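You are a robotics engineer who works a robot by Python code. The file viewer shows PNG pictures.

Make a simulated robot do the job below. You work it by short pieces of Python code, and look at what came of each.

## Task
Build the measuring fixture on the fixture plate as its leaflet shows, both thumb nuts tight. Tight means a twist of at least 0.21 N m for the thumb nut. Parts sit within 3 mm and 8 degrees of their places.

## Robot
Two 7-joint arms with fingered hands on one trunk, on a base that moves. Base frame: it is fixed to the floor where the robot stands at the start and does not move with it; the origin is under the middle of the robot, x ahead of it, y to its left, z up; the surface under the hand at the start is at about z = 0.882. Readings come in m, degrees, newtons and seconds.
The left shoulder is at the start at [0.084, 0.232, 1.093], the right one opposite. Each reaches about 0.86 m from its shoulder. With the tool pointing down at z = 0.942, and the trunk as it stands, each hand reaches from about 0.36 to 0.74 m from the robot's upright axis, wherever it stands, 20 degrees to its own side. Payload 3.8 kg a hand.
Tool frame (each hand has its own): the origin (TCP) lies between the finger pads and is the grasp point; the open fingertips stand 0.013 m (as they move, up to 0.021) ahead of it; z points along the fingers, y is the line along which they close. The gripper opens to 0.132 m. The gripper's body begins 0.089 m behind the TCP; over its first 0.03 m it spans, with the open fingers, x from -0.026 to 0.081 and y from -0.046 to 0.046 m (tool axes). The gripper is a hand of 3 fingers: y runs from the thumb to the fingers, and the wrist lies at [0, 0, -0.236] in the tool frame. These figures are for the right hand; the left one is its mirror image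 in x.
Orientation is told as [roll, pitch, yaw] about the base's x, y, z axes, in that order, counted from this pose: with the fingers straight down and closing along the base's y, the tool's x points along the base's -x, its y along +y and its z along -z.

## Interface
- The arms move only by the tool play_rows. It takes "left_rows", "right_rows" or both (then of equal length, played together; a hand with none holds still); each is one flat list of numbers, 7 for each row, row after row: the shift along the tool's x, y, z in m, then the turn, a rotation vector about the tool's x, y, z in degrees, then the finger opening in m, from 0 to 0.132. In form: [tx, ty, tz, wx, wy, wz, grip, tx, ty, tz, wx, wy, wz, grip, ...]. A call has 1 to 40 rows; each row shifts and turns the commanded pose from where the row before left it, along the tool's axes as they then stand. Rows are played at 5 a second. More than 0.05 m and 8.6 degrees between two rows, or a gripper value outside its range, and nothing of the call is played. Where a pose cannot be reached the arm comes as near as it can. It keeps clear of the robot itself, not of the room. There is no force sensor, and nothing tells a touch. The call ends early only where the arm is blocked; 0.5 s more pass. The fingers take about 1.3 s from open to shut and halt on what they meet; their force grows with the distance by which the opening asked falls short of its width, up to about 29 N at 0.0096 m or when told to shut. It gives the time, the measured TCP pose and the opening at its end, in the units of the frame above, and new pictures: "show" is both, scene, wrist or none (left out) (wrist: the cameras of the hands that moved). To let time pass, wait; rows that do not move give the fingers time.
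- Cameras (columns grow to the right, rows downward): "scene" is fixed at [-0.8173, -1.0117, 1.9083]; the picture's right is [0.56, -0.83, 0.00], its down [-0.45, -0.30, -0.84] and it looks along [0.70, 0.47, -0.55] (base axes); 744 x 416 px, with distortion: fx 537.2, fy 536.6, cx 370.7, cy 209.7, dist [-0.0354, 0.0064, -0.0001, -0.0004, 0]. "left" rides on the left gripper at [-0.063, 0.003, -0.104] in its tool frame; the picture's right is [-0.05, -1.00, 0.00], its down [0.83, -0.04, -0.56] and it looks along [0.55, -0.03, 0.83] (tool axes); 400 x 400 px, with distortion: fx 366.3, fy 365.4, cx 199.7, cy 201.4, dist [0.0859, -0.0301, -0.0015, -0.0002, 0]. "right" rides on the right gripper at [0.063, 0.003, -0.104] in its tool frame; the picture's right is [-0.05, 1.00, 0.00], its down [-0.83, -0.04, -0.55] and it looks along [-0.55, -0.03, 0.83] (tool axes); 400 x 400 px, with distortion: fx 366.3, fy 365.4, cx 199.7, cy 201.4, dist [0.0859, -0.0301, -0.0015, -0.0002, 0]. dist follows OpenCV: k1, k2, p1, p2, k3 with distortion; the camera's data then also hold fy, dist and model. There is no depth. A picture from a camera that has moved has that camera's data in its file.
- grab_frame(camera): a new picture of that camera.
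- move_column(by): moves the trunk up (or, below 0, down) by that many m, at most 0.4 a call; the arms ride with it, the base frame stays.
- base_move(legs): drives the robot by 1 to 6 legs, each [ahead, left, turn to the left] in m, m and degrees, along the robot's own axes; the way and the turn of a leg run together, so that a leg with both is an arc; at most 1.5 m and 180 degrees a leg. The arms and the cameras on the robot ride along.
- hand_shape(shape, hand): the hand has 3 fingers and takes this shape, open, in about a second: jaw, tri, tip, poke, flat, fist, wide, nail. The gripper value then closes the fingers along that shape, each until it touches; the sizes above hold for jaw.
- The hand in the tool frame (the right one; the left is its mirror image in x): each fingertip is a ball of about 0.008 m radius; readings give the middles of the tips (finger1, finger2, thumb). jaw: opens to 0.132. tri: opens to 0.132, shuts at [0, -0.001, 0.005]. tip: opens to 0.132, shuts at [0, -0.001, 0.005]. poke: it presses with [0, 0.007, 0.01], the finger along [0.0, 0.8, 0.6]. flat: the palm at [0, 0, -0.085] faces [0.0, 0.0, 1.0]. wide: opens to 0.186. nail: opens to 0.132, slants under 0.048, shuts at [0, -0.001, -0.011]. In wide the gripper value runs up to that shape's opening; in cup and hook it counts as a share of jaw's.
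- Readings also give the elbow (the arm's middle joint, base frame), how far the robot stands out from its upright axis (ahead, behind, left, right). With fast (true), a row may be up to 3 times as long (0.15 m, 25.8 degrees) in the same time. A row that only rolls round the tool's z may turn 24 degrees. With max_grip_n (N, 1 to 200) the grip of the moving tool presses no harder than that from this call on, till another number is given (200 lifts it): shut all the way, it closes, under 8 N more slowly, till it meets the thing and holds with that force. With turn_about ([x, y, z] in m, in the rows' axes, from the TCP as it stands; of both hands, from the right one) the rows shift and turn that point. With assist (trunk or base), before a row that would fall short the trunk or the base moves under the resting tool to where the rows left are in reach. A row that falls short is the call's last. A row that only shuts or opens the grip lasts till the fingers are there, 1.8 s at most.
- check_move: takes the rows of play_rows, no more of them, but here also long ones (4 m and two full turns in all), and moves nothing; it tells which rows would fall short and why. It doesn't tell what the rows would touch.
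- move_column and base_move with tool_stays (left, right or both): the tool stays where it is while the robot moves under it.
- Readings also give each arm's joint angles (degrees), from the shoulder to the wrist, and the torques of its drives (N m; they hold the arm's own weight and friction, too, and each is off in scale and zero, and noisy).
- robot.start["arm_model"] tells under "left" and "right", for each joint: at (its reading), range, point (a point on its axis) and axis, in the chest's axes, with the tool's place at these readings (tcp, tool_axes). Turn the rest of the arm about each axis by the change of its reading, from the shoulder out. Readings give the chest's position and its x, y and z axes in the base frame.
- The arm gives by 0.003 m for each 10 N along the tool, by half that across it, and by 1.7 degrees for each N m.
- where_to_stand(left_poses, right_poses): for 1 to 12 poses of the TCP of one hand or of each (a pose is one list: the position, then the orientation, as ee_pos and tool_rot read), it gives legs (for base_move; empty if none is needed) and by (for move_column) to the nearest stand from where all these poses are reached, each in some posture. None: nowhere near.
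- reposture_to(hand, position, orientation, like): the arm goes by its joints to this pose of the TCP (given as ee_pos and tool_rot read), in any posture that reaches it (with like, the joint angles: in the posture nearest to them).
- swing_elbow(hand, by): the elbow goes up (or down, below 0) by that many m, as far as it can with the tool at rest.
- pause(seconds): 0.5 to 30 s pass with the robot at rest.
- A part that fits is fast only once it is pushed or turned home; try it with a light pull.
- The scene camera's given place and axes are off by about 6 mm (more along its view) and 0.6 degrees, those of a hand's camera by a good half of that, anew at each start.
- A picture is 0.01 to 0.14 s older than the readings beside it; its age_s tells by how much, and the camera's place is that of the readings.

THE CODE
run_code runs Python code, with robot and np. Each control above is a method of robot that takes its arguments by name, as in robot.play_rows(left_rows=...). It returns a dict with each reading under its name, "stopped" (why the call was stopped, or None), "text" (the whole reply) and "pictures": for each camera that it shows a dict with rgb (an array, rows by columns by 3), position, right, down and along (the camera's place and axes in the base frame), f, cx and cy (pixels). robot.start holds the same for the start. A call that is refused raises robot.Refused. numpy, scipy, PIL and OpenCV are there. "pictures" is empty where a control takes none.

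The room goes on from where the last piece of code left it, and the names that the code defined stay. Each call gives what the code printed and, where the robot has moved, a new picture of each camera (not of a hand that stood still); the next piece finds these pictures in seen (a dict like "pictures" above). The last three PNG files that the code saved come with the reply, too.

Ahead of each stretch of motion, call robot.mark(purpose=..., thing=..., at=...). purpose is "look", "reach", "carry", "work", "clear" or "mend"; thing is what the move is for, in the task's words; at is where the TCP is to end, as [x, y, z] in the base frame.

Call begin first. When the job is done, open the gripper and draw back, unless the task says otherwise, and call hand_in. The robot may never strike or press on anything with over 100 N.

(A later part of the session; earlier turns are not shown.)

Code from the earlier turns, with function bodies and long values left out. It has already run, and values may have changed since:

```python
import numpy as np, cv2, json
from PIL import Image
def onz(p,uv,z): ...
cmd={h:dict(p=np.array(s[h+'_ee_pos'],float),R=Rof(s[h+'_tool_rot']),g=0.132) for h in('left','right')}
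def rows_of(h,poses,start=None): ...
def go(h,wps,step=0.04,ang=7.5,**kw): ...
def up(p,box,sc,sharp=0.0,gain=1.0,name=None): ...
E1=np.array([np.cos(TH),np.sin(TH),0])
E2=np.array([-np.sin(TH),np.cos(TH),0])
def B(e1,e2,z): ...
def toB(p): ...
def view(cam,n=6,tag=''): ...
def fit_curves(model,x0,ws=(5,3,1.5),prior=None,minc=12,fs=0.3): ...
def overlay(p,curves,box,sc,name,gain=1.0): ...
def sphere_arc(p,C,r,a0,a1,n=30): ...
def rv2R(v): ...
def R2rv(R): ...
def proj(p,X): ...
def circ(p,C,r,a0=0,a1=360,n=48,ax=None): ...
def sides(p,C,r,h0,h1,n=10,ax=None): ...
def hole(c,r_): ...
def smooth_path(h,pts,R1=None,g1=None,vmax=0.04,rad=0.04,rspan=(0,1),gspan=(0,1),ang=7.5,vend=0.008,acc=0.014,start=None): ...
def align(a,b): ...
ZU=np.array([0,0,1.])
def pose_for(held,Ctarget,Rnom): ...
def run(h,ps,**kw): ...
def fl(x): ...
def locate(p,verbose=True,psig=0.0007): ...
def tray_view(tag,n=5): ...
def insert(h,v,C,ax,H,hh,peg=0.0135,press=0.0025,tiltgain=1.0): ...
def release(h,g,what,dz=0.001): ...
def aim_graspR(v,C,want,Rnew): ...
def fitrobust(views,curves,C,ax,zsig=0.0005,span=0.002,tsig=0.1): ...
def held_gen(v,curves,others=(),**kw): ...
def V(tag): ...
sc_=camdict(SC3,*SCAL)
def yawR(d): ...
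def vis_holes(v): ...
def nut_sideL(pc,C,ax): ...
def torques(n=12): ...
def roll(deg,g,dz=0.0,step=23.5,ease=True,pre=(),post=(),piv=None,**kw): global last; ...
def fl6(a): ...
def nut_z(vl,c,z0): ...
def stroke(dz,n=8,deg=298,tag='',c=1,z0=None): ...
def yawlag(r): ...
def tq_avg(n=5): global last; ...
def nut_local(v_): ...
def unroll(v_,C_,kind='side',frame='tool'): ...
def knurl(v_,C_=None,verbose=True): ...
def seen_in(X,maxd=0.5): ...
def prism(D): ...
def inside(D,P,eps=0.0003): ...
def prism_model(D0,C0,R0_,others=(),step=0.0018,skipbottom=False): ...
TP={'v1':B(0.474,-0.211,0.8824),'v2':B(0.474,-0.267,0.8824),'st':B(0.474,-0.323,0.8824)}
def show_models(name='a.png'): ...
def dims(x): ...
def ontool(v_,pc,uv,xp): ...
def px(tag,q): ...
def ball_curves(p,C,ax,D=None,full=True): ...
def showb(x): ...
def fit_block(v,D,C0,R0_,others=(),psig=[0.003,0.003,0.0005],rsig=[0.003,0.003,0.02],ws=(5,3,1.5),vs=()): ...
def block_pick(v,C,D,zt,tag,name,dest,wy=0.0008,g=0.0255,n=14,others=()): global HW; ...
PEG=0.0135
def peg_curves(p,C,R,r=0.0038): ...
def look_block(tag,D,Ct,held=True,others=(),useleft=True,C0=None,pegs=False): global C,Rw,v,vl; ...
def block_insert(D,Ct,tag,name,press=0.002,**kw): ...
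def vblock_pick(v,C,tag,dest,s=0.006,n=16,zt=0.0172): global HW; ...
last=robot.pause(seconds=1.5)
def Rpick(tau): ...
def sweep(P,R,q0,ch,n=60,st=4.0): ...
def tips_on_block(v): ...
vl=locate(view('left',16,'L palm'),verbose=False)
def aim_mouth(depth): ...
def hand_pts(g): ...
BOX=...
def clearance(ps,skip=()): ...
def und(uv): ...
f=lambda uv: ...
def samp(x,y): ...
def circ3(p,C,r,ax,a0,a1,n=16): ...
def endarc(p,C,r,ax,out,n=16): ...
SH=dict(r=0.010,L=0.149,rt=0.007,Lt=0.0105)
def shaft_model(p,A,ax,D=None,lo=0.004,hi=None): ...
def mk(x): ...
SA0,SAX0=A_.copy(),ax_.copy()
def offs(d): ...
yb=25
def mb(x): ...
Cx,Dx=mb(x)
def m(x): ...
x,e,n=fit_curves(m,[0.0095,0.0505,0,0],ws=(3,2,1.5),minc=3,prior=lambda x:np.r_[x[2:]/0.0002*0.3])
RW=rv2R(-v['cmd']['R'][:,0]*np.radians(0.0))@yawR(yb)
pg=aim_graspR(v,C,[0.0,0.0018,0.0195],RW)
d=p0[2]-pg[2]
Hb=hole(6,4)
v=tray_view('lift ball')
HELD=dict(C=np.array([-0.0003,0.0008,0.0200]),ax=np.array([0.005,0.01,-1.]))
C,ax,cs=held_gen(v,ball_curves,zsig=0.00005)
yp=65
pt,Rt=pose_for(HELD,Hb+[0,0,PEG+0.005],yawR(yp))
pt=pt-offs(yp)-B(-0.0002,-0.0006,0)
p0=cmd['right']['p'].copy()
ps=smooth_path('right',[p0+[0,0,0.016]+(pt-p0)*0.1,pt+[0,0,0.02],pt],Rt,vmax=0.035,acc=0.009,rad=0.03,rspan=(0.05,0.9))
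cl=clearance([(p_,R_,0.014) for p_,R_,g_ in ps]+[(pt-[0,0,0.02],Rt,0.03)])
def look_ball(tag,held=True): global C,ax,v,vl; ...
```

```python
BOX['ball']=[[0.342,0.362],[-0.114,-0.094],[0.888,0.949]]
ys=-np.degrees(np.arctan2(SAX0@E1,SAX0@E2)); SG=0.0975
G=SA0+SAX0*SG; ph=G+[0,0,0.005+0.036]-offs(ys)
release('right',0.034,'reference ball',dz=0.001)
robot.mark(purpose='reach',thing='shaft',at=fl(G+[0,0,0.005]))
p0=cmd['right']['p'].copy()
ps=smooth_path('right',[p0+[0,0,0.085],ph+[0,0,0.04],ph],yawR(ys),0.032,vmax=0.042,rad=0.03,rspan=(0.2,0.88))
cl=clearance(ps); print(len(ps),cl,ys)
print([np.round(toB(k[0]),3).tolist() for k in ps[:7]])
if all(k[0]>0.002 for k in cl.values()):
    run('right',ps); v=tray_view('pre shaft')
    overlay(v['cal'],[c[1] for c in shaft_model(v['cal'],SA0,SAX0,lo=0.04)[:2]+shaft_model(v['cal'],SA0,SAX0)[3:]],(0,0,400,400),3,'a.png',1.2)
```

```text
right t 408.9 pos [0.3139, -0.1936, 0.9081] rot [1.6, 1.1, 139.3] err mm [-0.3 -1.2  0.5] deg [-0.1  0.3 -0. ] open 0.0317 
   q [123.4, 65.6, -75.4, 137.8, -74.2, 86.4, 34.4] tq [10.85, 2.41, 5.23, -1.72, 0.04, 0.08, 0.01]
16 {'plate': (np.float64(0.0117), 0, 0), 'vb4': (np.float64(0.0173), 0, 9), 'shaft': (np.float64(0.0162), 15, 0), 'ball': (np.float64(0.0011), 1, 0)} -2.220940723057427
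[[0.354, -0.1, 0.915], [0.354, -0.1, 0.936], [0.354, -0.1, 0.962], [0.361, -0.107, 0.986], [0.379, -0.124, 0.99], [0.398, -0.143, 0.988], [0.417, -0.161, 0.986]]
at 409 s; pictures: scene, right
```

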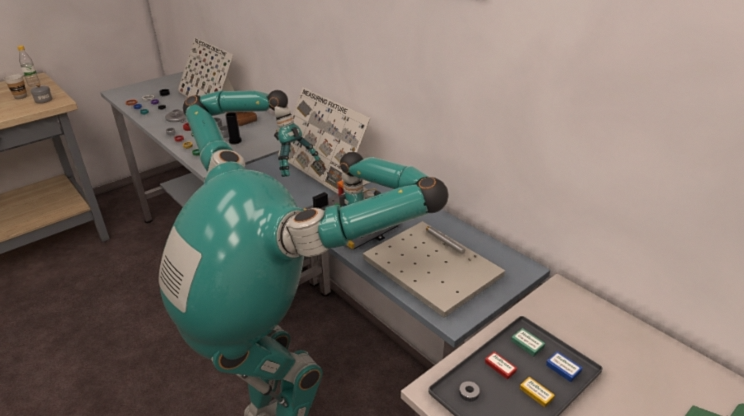

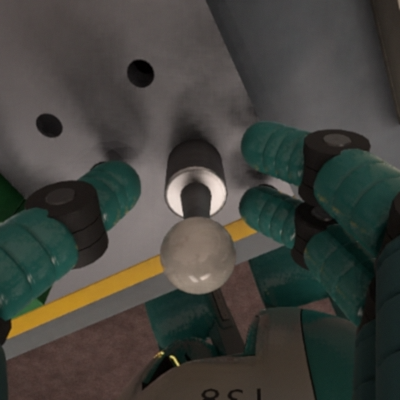

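```python
vrel=locate(view('right',6,'rel ball'))
Cr,axr,_=fitrobust([vrel],ball_curves,Hb,ZU,zsig=0.0003)
run('right',ps); v=tray_view('pre shaft')
overlay(v['cal'],[c[1] for c in shaft_model(v['cal'],SA0,SAX0,lo=0.04)[:2]+shaft_model(v['cal'],SA0,SAX0)[3:]],(0,0,400,400),3,'a.png',1.2);
```

```text
rel ball marks 2 rms 0.19 tool [ 0.3527 -0.1028  0.9081] true-read [-1.3 -0.7  0.1] true-cmd [-1.76 -2.44  0.48] [-0.18  0.24  0.04] sd [0.05 0.08 0.21]
ref [ 0.352  -0.1036  0.8875] lean [-0.4 -0.1] score 56 of 100
right t 412.4 pos [0.4476, -0.4254, 0.9329] rot [0.3, 0.0, 72.2] err mm [-1.8 -0.1 -0.1] deg [0.1 0.3 0.1] open 0.0315 
   q [116.9, 82.8, -79.9, 98.3, -76.0, 91.0, 44.0] tq [12.23, 4.05, 6.25, -1.36, -0.05, -0.02, 0.06]
pre shaft marks 1 rms 0.05 tool [ 0.5453 -0.2894  0.9335] true-read [-0.5 -0.1 -0.1] true-cmd [-2.21 -1.2   0.56] [-0.01  0.29  0.14] sd [0.38 0.63 0.46]
   tips [[0.0119, 0.0247, 0.0057], [-0.0122, 0.0237, 0.005], [-0.0006, -0.0255, 0.0039]]
at 412 s; pictures: scene, right, a.png
```

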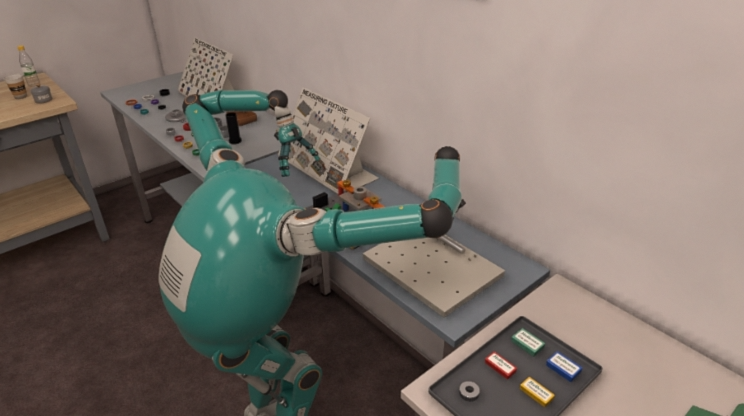

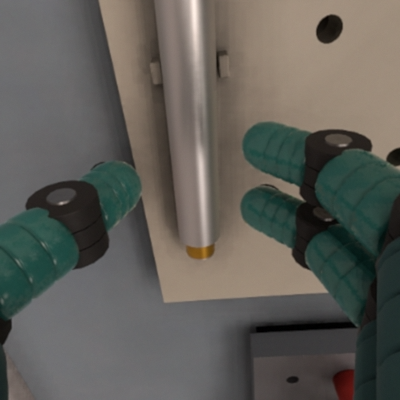

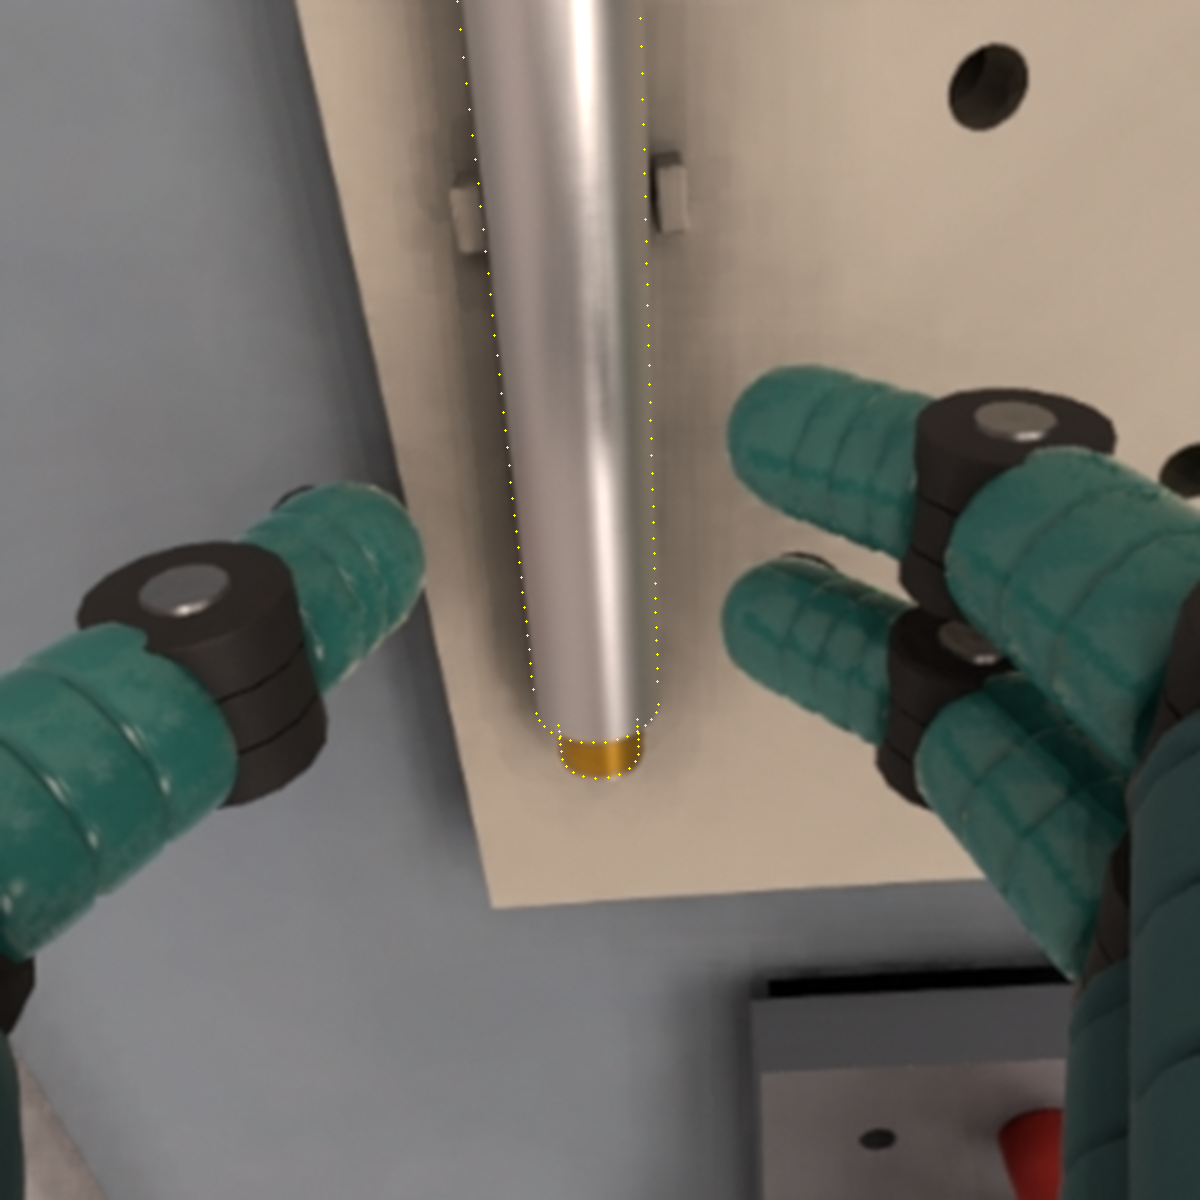

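```python
def shaft_model2(p,A,ax,D):
    o=shaft_model(p,A,ax,D)
    # shoulder seen from behind: only its far rim
    return o
vs=[V('pre shaft'),V('pre ball'),V('lift ball'),V('pre lying'),V('hover n2'),V('mid')]
def mk(x):
    D=dict(r=x[3],L=x[4],rt=x[5],Lt=x[6]); ax=E2*np.cos(x[2])+E1*np.sin(x[2]); A=B(x[0],x[1],0.8824+x[3]); return A,ax,D
def m(x):
    A,ax,D=mk(x); return sum([shaft_model(p_['cal'],A,ax,D) for p_ in vs],[])
x,e,n=fit_curves(m,[0.5419,-0.3866,0.0388,0.0100,0.1475,0.0068,0.0107],ws=(3,2,1.5),minc=6); print(np.round(x,4),e,n)
SA0,SAX0,D_=mk(x); SH.update(D_)
for z in(0.8904,0.8924,0.8944):
    print(z,[np.round([(onz(v['cal'],np.array(k)/3-0.33,z)-SA0)@SAX0*1000,(onz(v['cal'],np.array(k)/3-0.33,z)-SA0)@np.cross(SAX0,ZU)*1000],1).tolist() for k in[(668,166),(685,165),(690,231),(670,233),(451,189),(458,252),(480,251)]])
tp,tR=v['tool']; print('A in tool',np.round(tR.T@(SA0-tp)*1000,1),'ax',np.round(tR.T@SAX0,4))
a=overlay(vs[1]['cal'],[c[1] for c in shaft_model(vs[1]['cal'],SA0,SAX0)],(0,10,100,110),8,None,1.2)
b=overlay(v['cal'],[c[1] for c in shaft_model(v['cal'],SA0,SAX0)],(150,190,250,290),8,None,1.2)
Image.fromarray(np.concatenate([a,b],1)).save('a.png')
```

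```text
[ 0.5416 -0.3869  0.0385  0.0099  0.1478  0.007   0.0103] 0.31328201610449397 355
0.8904 [[66.8, -12.7], [66.8, -14.8], [74.6, -15.4], [74.7, -12.8], [68.1, 13.9], [75.7, 14.0], [75.7, 11.2]]
0.8924 [[66.4, -12.6], [66.4, -14.6], [74.0, -15.2], [74.1, -12.7], [67.7, 13.6], [75.1, 13.7], [75.1, 11.0]]
0.8944 [[66.0, -12.5], [66.0, -14.5], [73.5, -15.1], [73.6, -12.6], [67.2, 13.4], [74.5, 13.5], [74.5, 10.8]]
A in tool [97.6  0.  41.2] ax [-1.     -0.0022 -0.0003]
at 412 s; pictures: a.png
```

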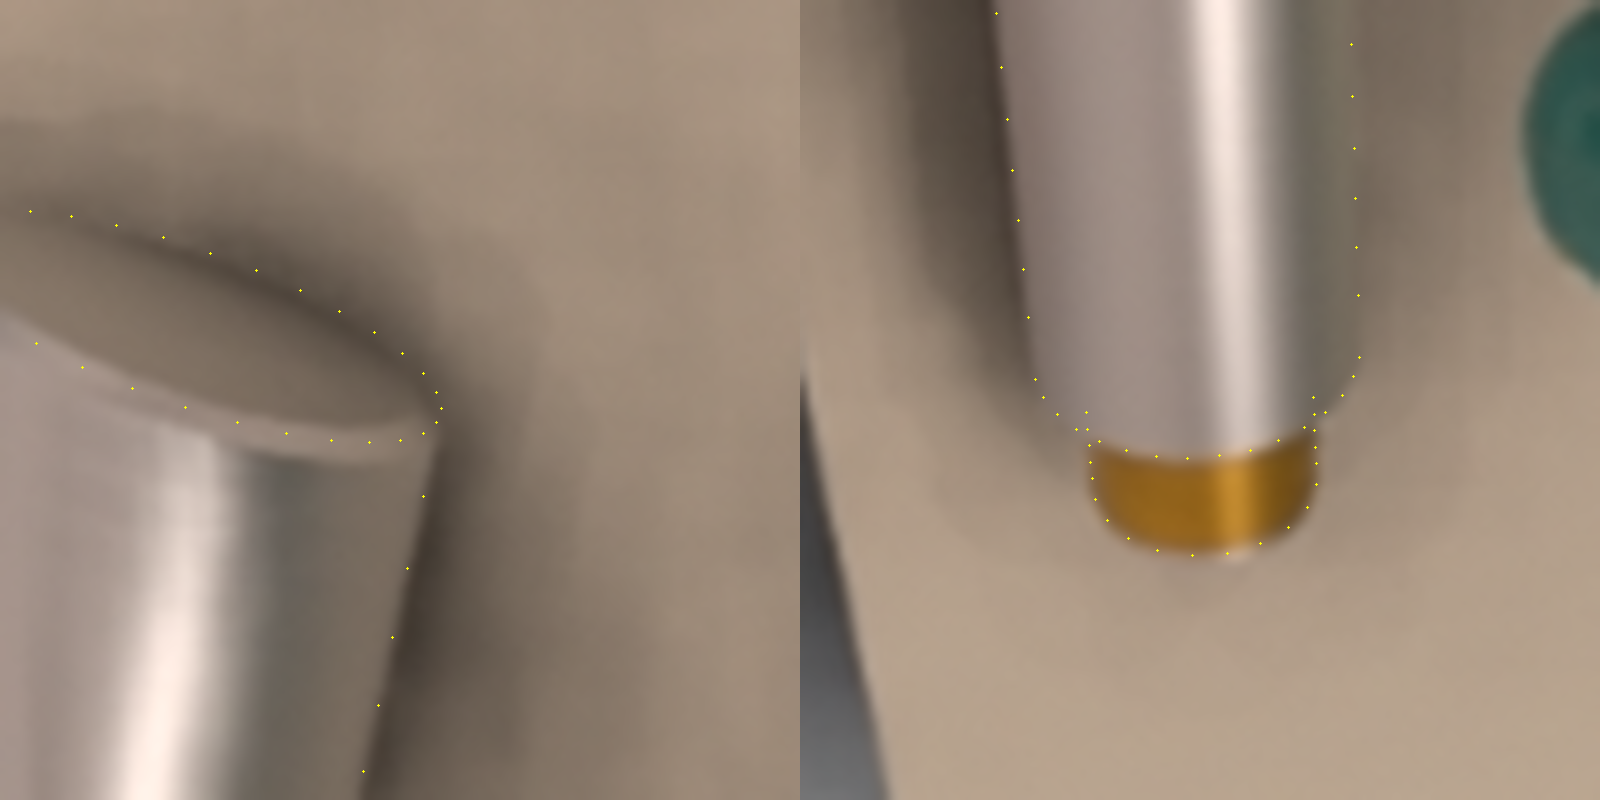

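```python
SG=0.096; G=SA0+SAX0*SG
Rg=cmd['right']['R'].copy()
pg=aim_graspR(v,G,[0.0,-0.0006,0.0047],Rg); p0=cmd['right']['p'].copy(); d=p0[2]-pg[2]; print(toB(pg),toB(p0))
go('right',[(pg+[0,0,d*0.7],Rg,0.030,1),(pg+[0,0,d*0.35],Rg,0.029,1),(pg+[0,0,d*0.1],Rg,0.029,1),(pg,Rg,0.029,1),(None,None,0.0,1),(None,None,0.0,1)],max_grip_n=17)
print('tips',last['right_fingertips']); tq0=np.array(last['right_joint torques'])
vg=tray_view('grip shaft')
def fit_shaft(vs,A,ax,lo=0.04,ws=(6,3,1.5),zs=0.002,asig=0.1,ends=True):
    w=np.cross(ax,ZU); w/=np.linalg.norm(w); u=np.cross(w,ax); G0=A+ax*SG
    def mk(x):
        a=ax+w*x[3]+u*x[4]; a/=np.linalg.norm(a); return G0+ax*x[0]+w*x[1]+u*x[2]-a*SG,a
    def m(x):
        A_,a_=mk(x); o=[]
        for p_ in vs:
            cs=shaft_model(p_['cal'],A_,a_); o+=(cs[:2]+cs[3:]) if (p_['cam']=='right' and not p_.get('whole')) else cs
        return o
    x,e,n=fit_curves(m,np.zeros(5),ws=ws,minc=6,prior=lambda x:np.r_[x[0]/0.002,x[1]/0.002,x[2]/zs,x[3:]/asig]*0.3)
    A_,a_=mk(x); tp,tR=vs[0]['tool']
    print('plain end',toB(A_),'grip pt',toB(A_+a_*SG),'axis',np.round(toB(a_),4),'rise deg',round(np.degrees(np.arcsin(a_[2])),2),'fit',round(e,2),n)
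    print('   grip pt in tool',np.round(tR.T@(A_+a_*SG-tp)*1000,1),'axis in tool deg',np.round(np.degrees(tR.T@a_)[1:],2))
    return A_,a_,m(x)
A,sa,cs=fit_shaft([vg],SA0,SAX0,zs=0.0002)
ia=overlay(vg['cal'],[c[1] for c in cs],(60,0,340,340),3,None,1.2)
Image.fromarray(ia).save('a.png')
```

```text
[ 0.5469 -0.2898  0.8965] [ 0.5475 -0.2882  0.933 ]
right t 414.7 pos [0.4469, -0.4282, 0.8962] rot [0.3, 0.0, 72.2] err mm [-1.4 -1.5 -0.3] deg [0.1 0.3 0.1] open 0.0158 
   q [112.9, 82.7, -80.8, 99.8, -78.4, 86.6, 44.4] tq [12.74, 3.91, 6.83, -1.75, -0.18, -0.03, 0.01]
tips [[0.0129, 0.0162, 0.0051], [-0.0119, 0.0158, 0.005], [-0.0003, -0.0161, 0.0045]]
grip shaft marks 0 rms None tool [ 0.546  -0.2914  0.8971] true-read [0. 0. 0.] true-cmd [-0.92 -1.59  0.61] [0.   0.35 0.11] sd [0.7 0.7 0.7]
   tips [[0.0129, 0.0162, 0.0051], [-0.0119, 0.0158, 0.005], [-0.0003, -0.0161, 0.0045]]
plain end [ 0.542  -0.3877  0.8937] grip pt [ 0.5461 -0.2918  0.8934] axis [ 0.0423  0.9991 -0.0024] rise deg -0.14 fit 0.11 80
   grip pt in tool [ 0.4 -0.2  3.7] axis in tool deg [-0.32  0.13]
at 415 s; pictures: scene, right, a.png
```

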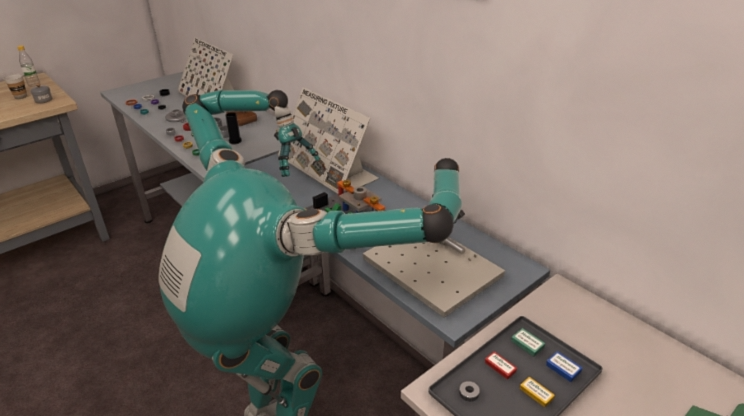

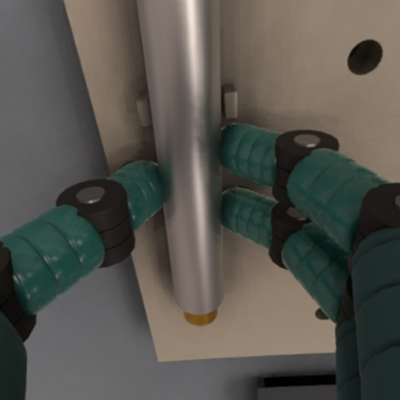

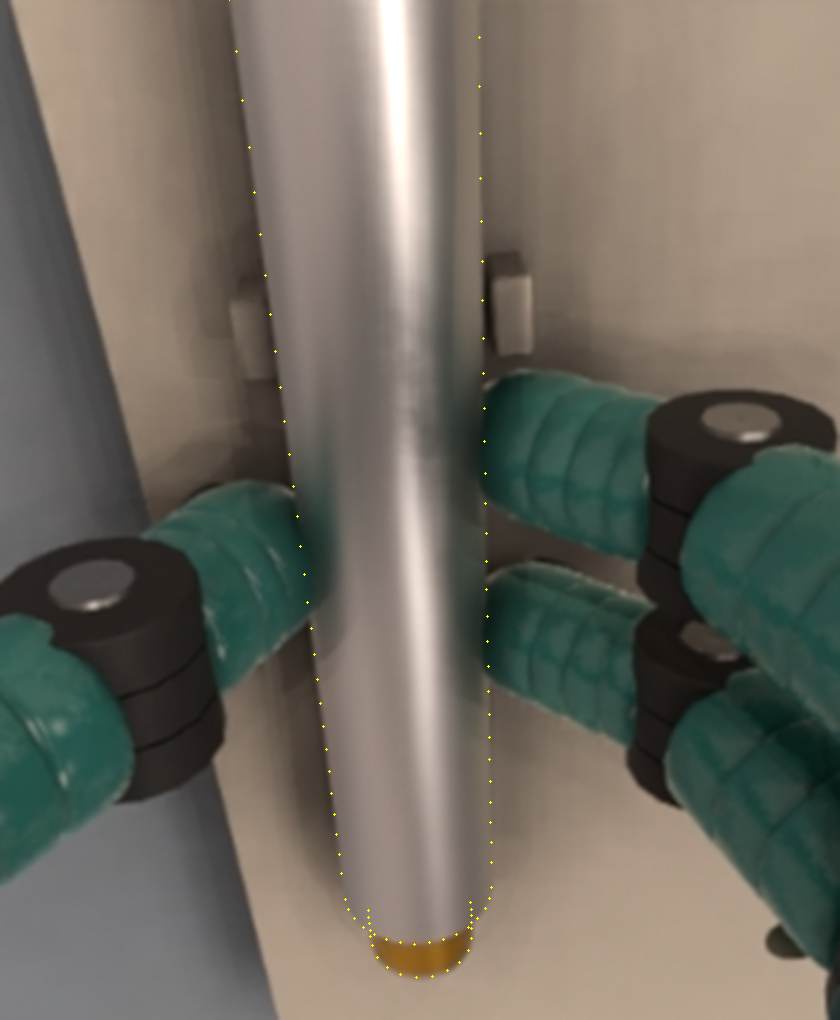

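```python
ST=B(0.3698,0.1001-0.0003-0.0005-SG,0.8882+0.016+0.0099*np.sqrt(2))
robot.mark(purpose='carry',thing='shaft',at=fl(ST+[0,0,0.004]))
tp,tR=vg['tool']; HS=dict(A=tR.T@(A-tp),ax=tR.T@sa)
p0=cmd['right']['p'].copy()
go('right',[(p0+[0,0,0.004],None,None,1),(p0+[0,0,0.011],None,None,1),(p0+[0,0,0.020],None,None,1)])
def held_shaft(v,others=(),**kw):
    global A,sa,cs
    tp,tR=v['tool']; A,sa,cs=fit_shaft([v]+list(others),tp+tR@HS['A'],tR@HS['ax'],**kw); HS.update(A=tR.T@(A-tp),ax=tR.T@sa)
v=tray_view('lift shaft',4); held_shaft(v,ws=(8,4,1.5))
v2=tray_view('lift shaft b',4); held_shaft(v2)
print(np.array(last['right_joint torques'])-tq0)
Image.fromarray(np.concatenate([ia,overlay(v2['cal'],[c[1] for c in cs],(60,0,340,340),3,None,1.2)],1)).save('a.png')
```

```text
right t 415.7 pos [0.4469, -0.4284, 0.917] rot [0.2, -0.1, 72.2] err mm [-1.4 -1.7  0.5] deg [0.2 0.2 0.1] open 0.0157 
   q [118.7, 83.5, -83.7, 99.3, -75.8, 88.2, 43.8] tq [13.39, 3.44, 7.43, -1.75, 0.03, 0.11, -0.01]
lift shaft marks 0 rms None tool [ 0.5458 -0.2919  0.917 ] true-read [0. 0. 0.] true-cmd [-1.14 -2.07  0.54] [0.15 0.27 0.12] sd [0.7 0.7 0.7]
   tips [[0.0121, 0.0167, 0.0056], [-0.0119, 0.0158, 0.005], [-0.0003, -0.0161, 0.0045]]
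plain end [ 0.5424 -0.3872  0.9051] grip pt [ 0.546  -0.2915  0.9127] axis [0.0377 0.9962 0.0791] rise deg 4.54 fit 0.1 74
   grip pt in tool [-0.3 -0.2  4.3] axis in tool deg [-0.04 -4.4 ]
lift shaft b marks 0 rms None tool [ 0.5458 -0.2919  0.917 ] true-read [0. 0. 0.] true-cmd [-1.14 -2.07  0.54] [0.15 0.27 0.12] sd [0.7 0.7 0.7]
   tips [[0.0121, 0.0167, 0.0056], [-0.0119, 0.0158, 0.005], [-0.0003, -0.0161, 0.0045]]
plain end [ 0.5423 -0.3871  0.9054] grip pt [ 0.546  -0.2915  0.9128] axis [0.038  0.9963 0.0771] rise deg 4.42 fit 0.11 75
   grip pt in tool [-0.4 -0.2  4.2] axis in tool deg [-0.06 -4.28]
[ 0.65 -0.47  0.6   0.    0.21  0.14 -0.02]
at 416 s; pictures: scene, right, a.png
```

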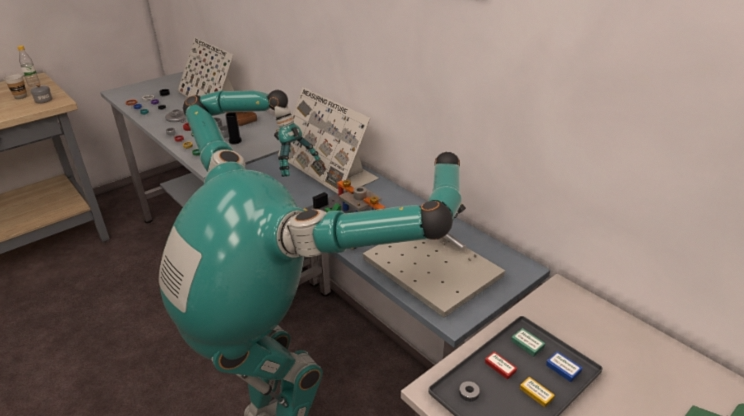

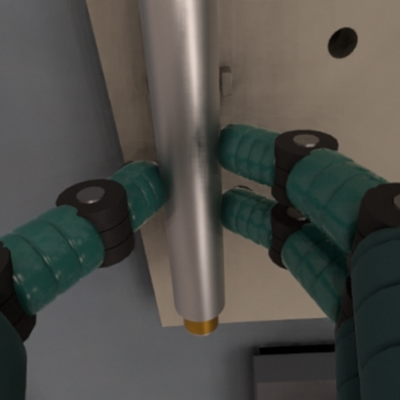

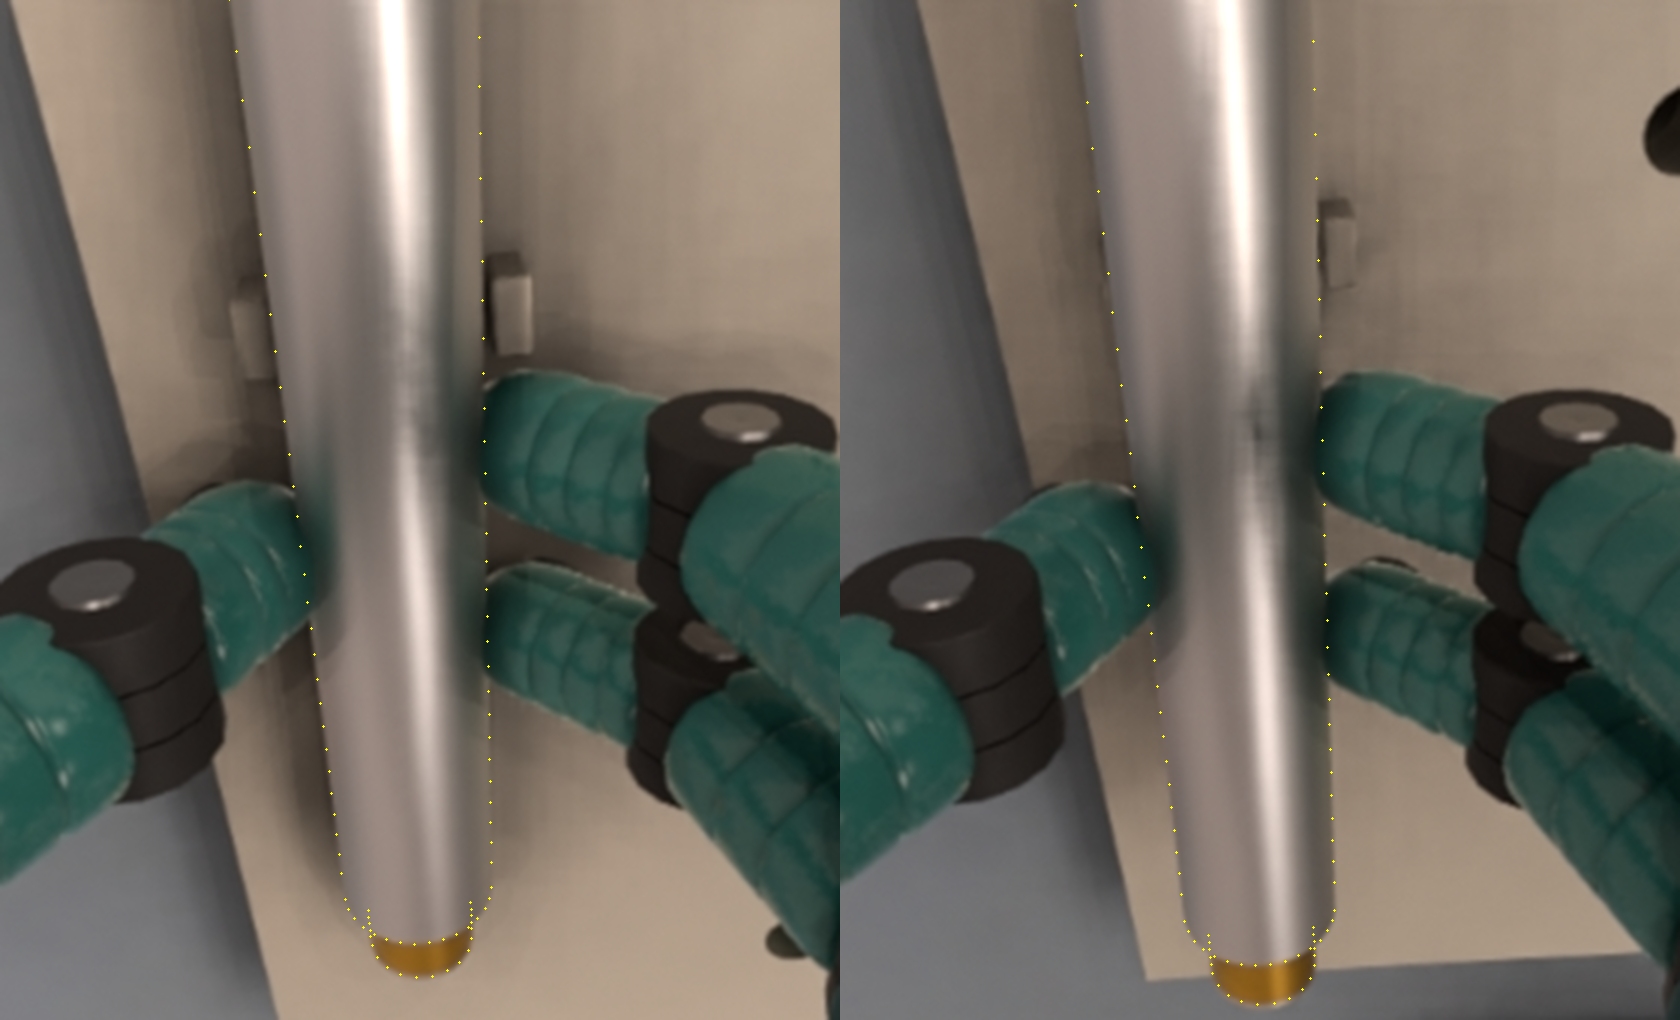

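```python
r=robot.pause(seconds=1.5)
v=tray_view('lift shaft c',5); held_shaft(v); print(r['right_opening'], r['time_s'])
```

```text
lift shaft c marks 0 rms None tool [ 0.5457 -0.2917  0.9168] true-read [0. 0. 0.] true-cmd [-1.16 -1.95  0.29] [0.15 0.3  0.13] sd [0.7 0.7 0.7]
   tips [[0.0121, 0.0167, 0.0056], [-0.0119, 0.0158, 0.005], [-0.0003, -0.0161, 0.0045]]
plain end [ 0.5424 -0.387   0.9049] grip pt [ 0.546  -0.2914  0.9124] axis [0.037  0.9962 0.0785] rise deg 4.5 fit 0.09 76
   grip pt in tool [-0.3 -0.3  4.3] axis in tool deg [-0.01 -4.36]
0.0157 417.2
at 417 s; pictures: scene
```

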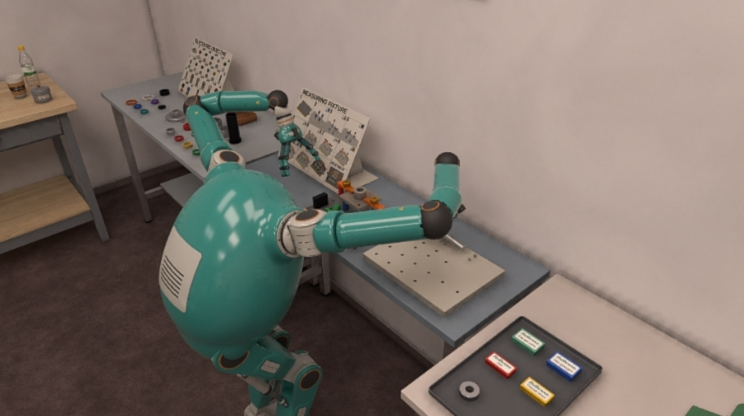

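```python
from scipy.interpolate import PchipInterpolator, CubicSpline
LEAN=24
c0=cmd['right']; R0_=c0['R'].copy(); Gt=HS['A']+HS['ax']*SG
axp=HS['ax'].copy(); axp[2]*=0.95; axp/=np.linalg.norm(axp)
a0=R0_@axp; ah=a0*[1,1,0]; ah/=np.linalg.norm(ah); rvp=R2rv(align(a0,ah))
dy=np.degrees(np.arctan2(np.cross(ah,-E2)[2],ah@-E2))%360; print(dy,np.degrees(rvp))
G0=toB(c0['p']+R0_@Gt); Ge=toB(ST)+[0,-0.0015,0.027]-toB(offs(180))+[0.0005,0.0004,0]
K=[0,4,12,20,25,30,34]
KP=np.array([G0,[0.542,-0.290,0.936],[0.487,-0.280,0.955],[0.408,-0.228,0.982],[0.376,-0.125,0.990],[Ge[0],-0.016,0.980],Ge])
sp=CubicSpline(K,KP,bc_type=((1,[0,0,0.004]),(1,[0,0,-0.002])))
def ramp(n,a,b,e):
    w=np.array([0 if (k<a or k>b) else min(1,(k-a+1)/(e+1),(b-k+1)/(e+1)) for k in range(1,n+1)],float); return np.cumsum(w)/w.sum()
N=34; fy=ramp(N,1,25,2); fl_=ramp(N,23,32,2); fp=ramp(N,1,10,2)
ps=[]
for k in range(N):
    R_=rv2R(E2*np.radians(-LEAN*fl_[k]))@rv2R(ZU*np.radians(dy*fy[k]))@rv2R(rvp*fp[k])@R0_
    ps.append((B(*sp(k+1))-R_@Gt,R_,0.0))
rw=np.array(rows_of('right',ps)).reshape(-1,7); print(np.round(np.linalg.norm(rw[:,:3],axis=1)*1000),np.round(np.linalg.norm(rw[:,3:6],axis=1),1))
BOX.pop('shaft',None)
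print(clearance([(p_,R_,0.018) for p_,R_,g_ in ps]))
def shaft_clear(ps):
    best={}
    for i,(p_,R_,g_) in enumerate(ps):
        W=np.array([toB(p_+B(-0.001,-0.0025,0)+R_@(HS['A']+HS['ax']*s)) for s in np.linspace(0,0.158,30)])
        for n_,b in BOX.items():
            b=np.array(b); d=(np.linalg.norm(np.maximum(np.maximum(b[:,0]-W,W-b[:,1]),0),axis=1)-0.01).min()
            if n_ not in best or d<best[n_][0]: best[n_]=(round(float(d),4),i)
    return {k:v_ for k,v_ in best.items() if v_[0]<0.03}
print(shaft_clear(ps)); print(robot.check_move(right_rows=rows_of('right',ps))['text'])
print([np.round(sp(k),3).tolist() for k in range(22,35)])
```

```text
182.23670250800254 [-3.9463  1.2751 -0.    ]
[ 5.  6.  7.  7.  6.  6.  6.  7.  8.  8.  9. 10. 10. 11. 11. 12. 13. 13. 15. 16. 18. 20. 22. 24. 25. 25. 25. 23. 20. 17. 15. 13. 10.  5.] [2.6 5.3 7.9 7.9 7.9 7.9 7.9 7.9 7.9 7.9 7.9 7.9 7.9 7.9 7.9 7.9 7.9 7.9 7.9 7.9 7.9 7.9 8.  5.6 4.  3.  3.  3.  3.  3.  2.  1.  0.  0. ]
{'wp': (np.float64(0.0156), 33, 0)}
{'tray': (0.0177, 0), 'strap5': (0.0275, 20), 'stop': (0.0029, 33), 'vb2': (0.0145, 33), 'vb4': (0.0148, 33), 'ball': (0.0232, 30)}
every row is in reach
right fingertips at the last pose, as now bent (base frame): [[0.375, -0.088, 0.951], [0.369, -0.111, 0.95], [0.343, -0.092, 0.939]]
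[[0.392, -0.193, 0.986], [0.386, -0.172, 0.988], [0.38, -0.149, 0.989], [0.376, -0.125, 0.99], [0.373, -0.1, 0.991], [0.372, -0.075, 0.991], [0.371, -0.052, 0.99], [0.371, -0.032, 0.987], [0.371, -0.016, 0.98], [0.371, -0.005, 0.97], [0.371, 0.001, 0.959], [0.371, 0.004, 0.95], [0.371, 0.005, 0.945]]
at 417 s; pictures: scene
```

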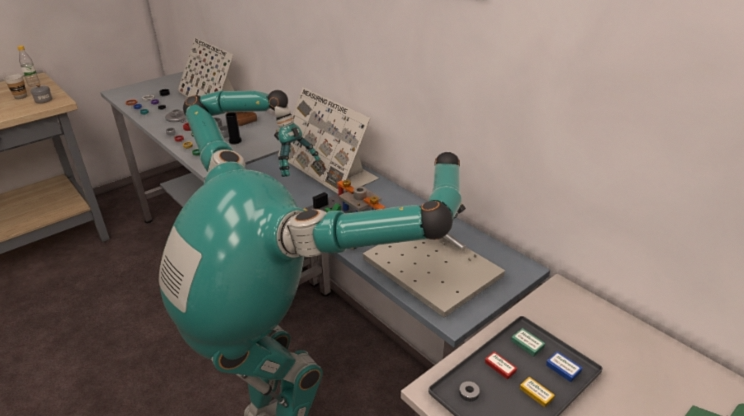

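```python
run('right',ps)
def look_shaft(tag,**kw):
    global v,vl
    v=locate(view('right',6,tag)); vl=locate(view('left',8,'L '+tag),verbose=False)
    held_shaft(v,**kw); print('   tips',v['tips'].tolist())
    a=overlay(v['cal'],[c[1] for c in cs if c[0]['cam']=='right'],(0,0,400,400),2,None,1.3)
    u=np.clip(proj(vl['cal'],A+sa*0.04).astype(int),80,320)
    b=overlay(vl['cal'],[c[1] for c in shaft_model(vl['cal'],A,sa)],(u[0]-80,u[1]-80,u[0]+80,u[1]+80),5,None,1.2)[::-1,::-1]
    Image.fromarray(np.concatenate([b,a],1)).save('a.png')
look_shaft('hover shaft',ws=(8,4,1.5))
```

```text
right t 424.3 pos [0.3564, -0.0955, 0.949] rot [24.0, 3.7, -104.0] err mm [-0.2 -0.6  0.2] deg [-0.1  0.1 -0. ] open 0.0 
   q [135.1, 45.7, -75.3, 138.9, -91.4, 88.7, -56.8] tq [10.74, 3.62, 4.94, -1.81, -0.33, 0.08, -0.01]
hover shaft marks 4 rms 0.54 tool [0.3686 0.0025 0.9497] true-read [-0.  -1.4  0.1] true-cmd [-0.4  -2.45  0.95] [-0.2   0.04 -0.09] sd [0.13 0.08 0.29]
plain end [0.3677 0.1124 0.9541] grip pt [0.3661 0.0164 0.9572] axis [-0.0165 -0.9994  0.0318] rise deg 1.82 fit 0.3 28
   grip pt in tool [14.4  0.7 -6.9] axis in tool deg [-0.14 -5.97]
   tips [[0.012, 0.0016, 0.0035], [-0.0115, 0.0016, 0.0046], [-0.0008, -0.0027, 0.0023]]
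at 424 s; pictures: scene, right, a.png
```

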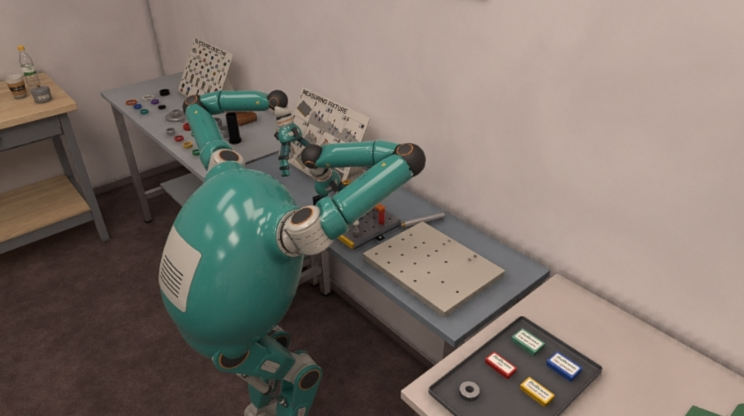

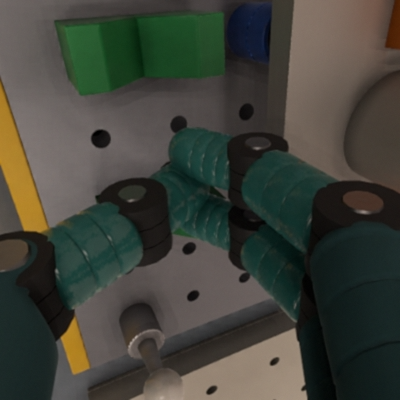

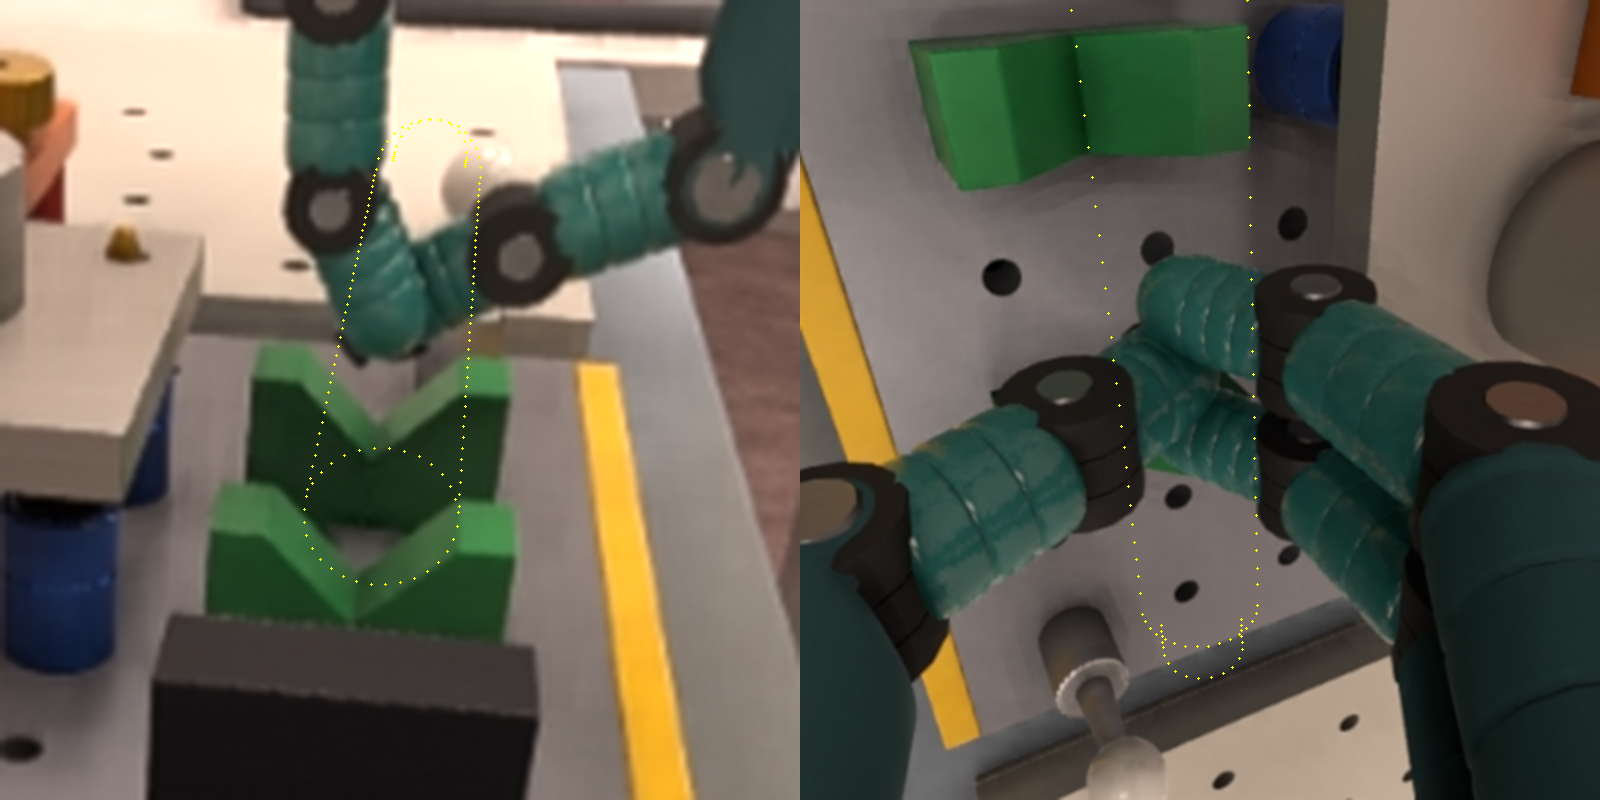

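```python
s1=view('scene',8,'sc7')
Image.fromarray(up(s1,(340,170,520,290),9,1,1.1)).save('a.png')
vl=V('L hover shaft')
Image.fromarray(up(vl,(0,0,400,400),3,1,0.9)[::-1,::-1]).save('b.png')
print(sc_ if not isinstance(sc_,dict) else {k:sc_[k] for k in sc_ if k not in('rgb','avg')})
```

```text
{'position': array([-0.8083, -1.0096,  1.9082]), 'right': array([ 0.5524, -0.8335, -0.0131]), 'down': array([-0.4686, -0.2975, -0.8318]), 'along': array([ 0.6894,  0.4656, -0.5549]), 'f': 537.2, 'cx': 370.7, 'cy': 209.7, 'fy': 536.6, 'dist': array([-0.0354,  0.0064, -0.0001, -0.0004,  0.    ]), 'model': 'radial', 'age_s': 0.083}
at 424 s; pictures: a.png, b.png
```

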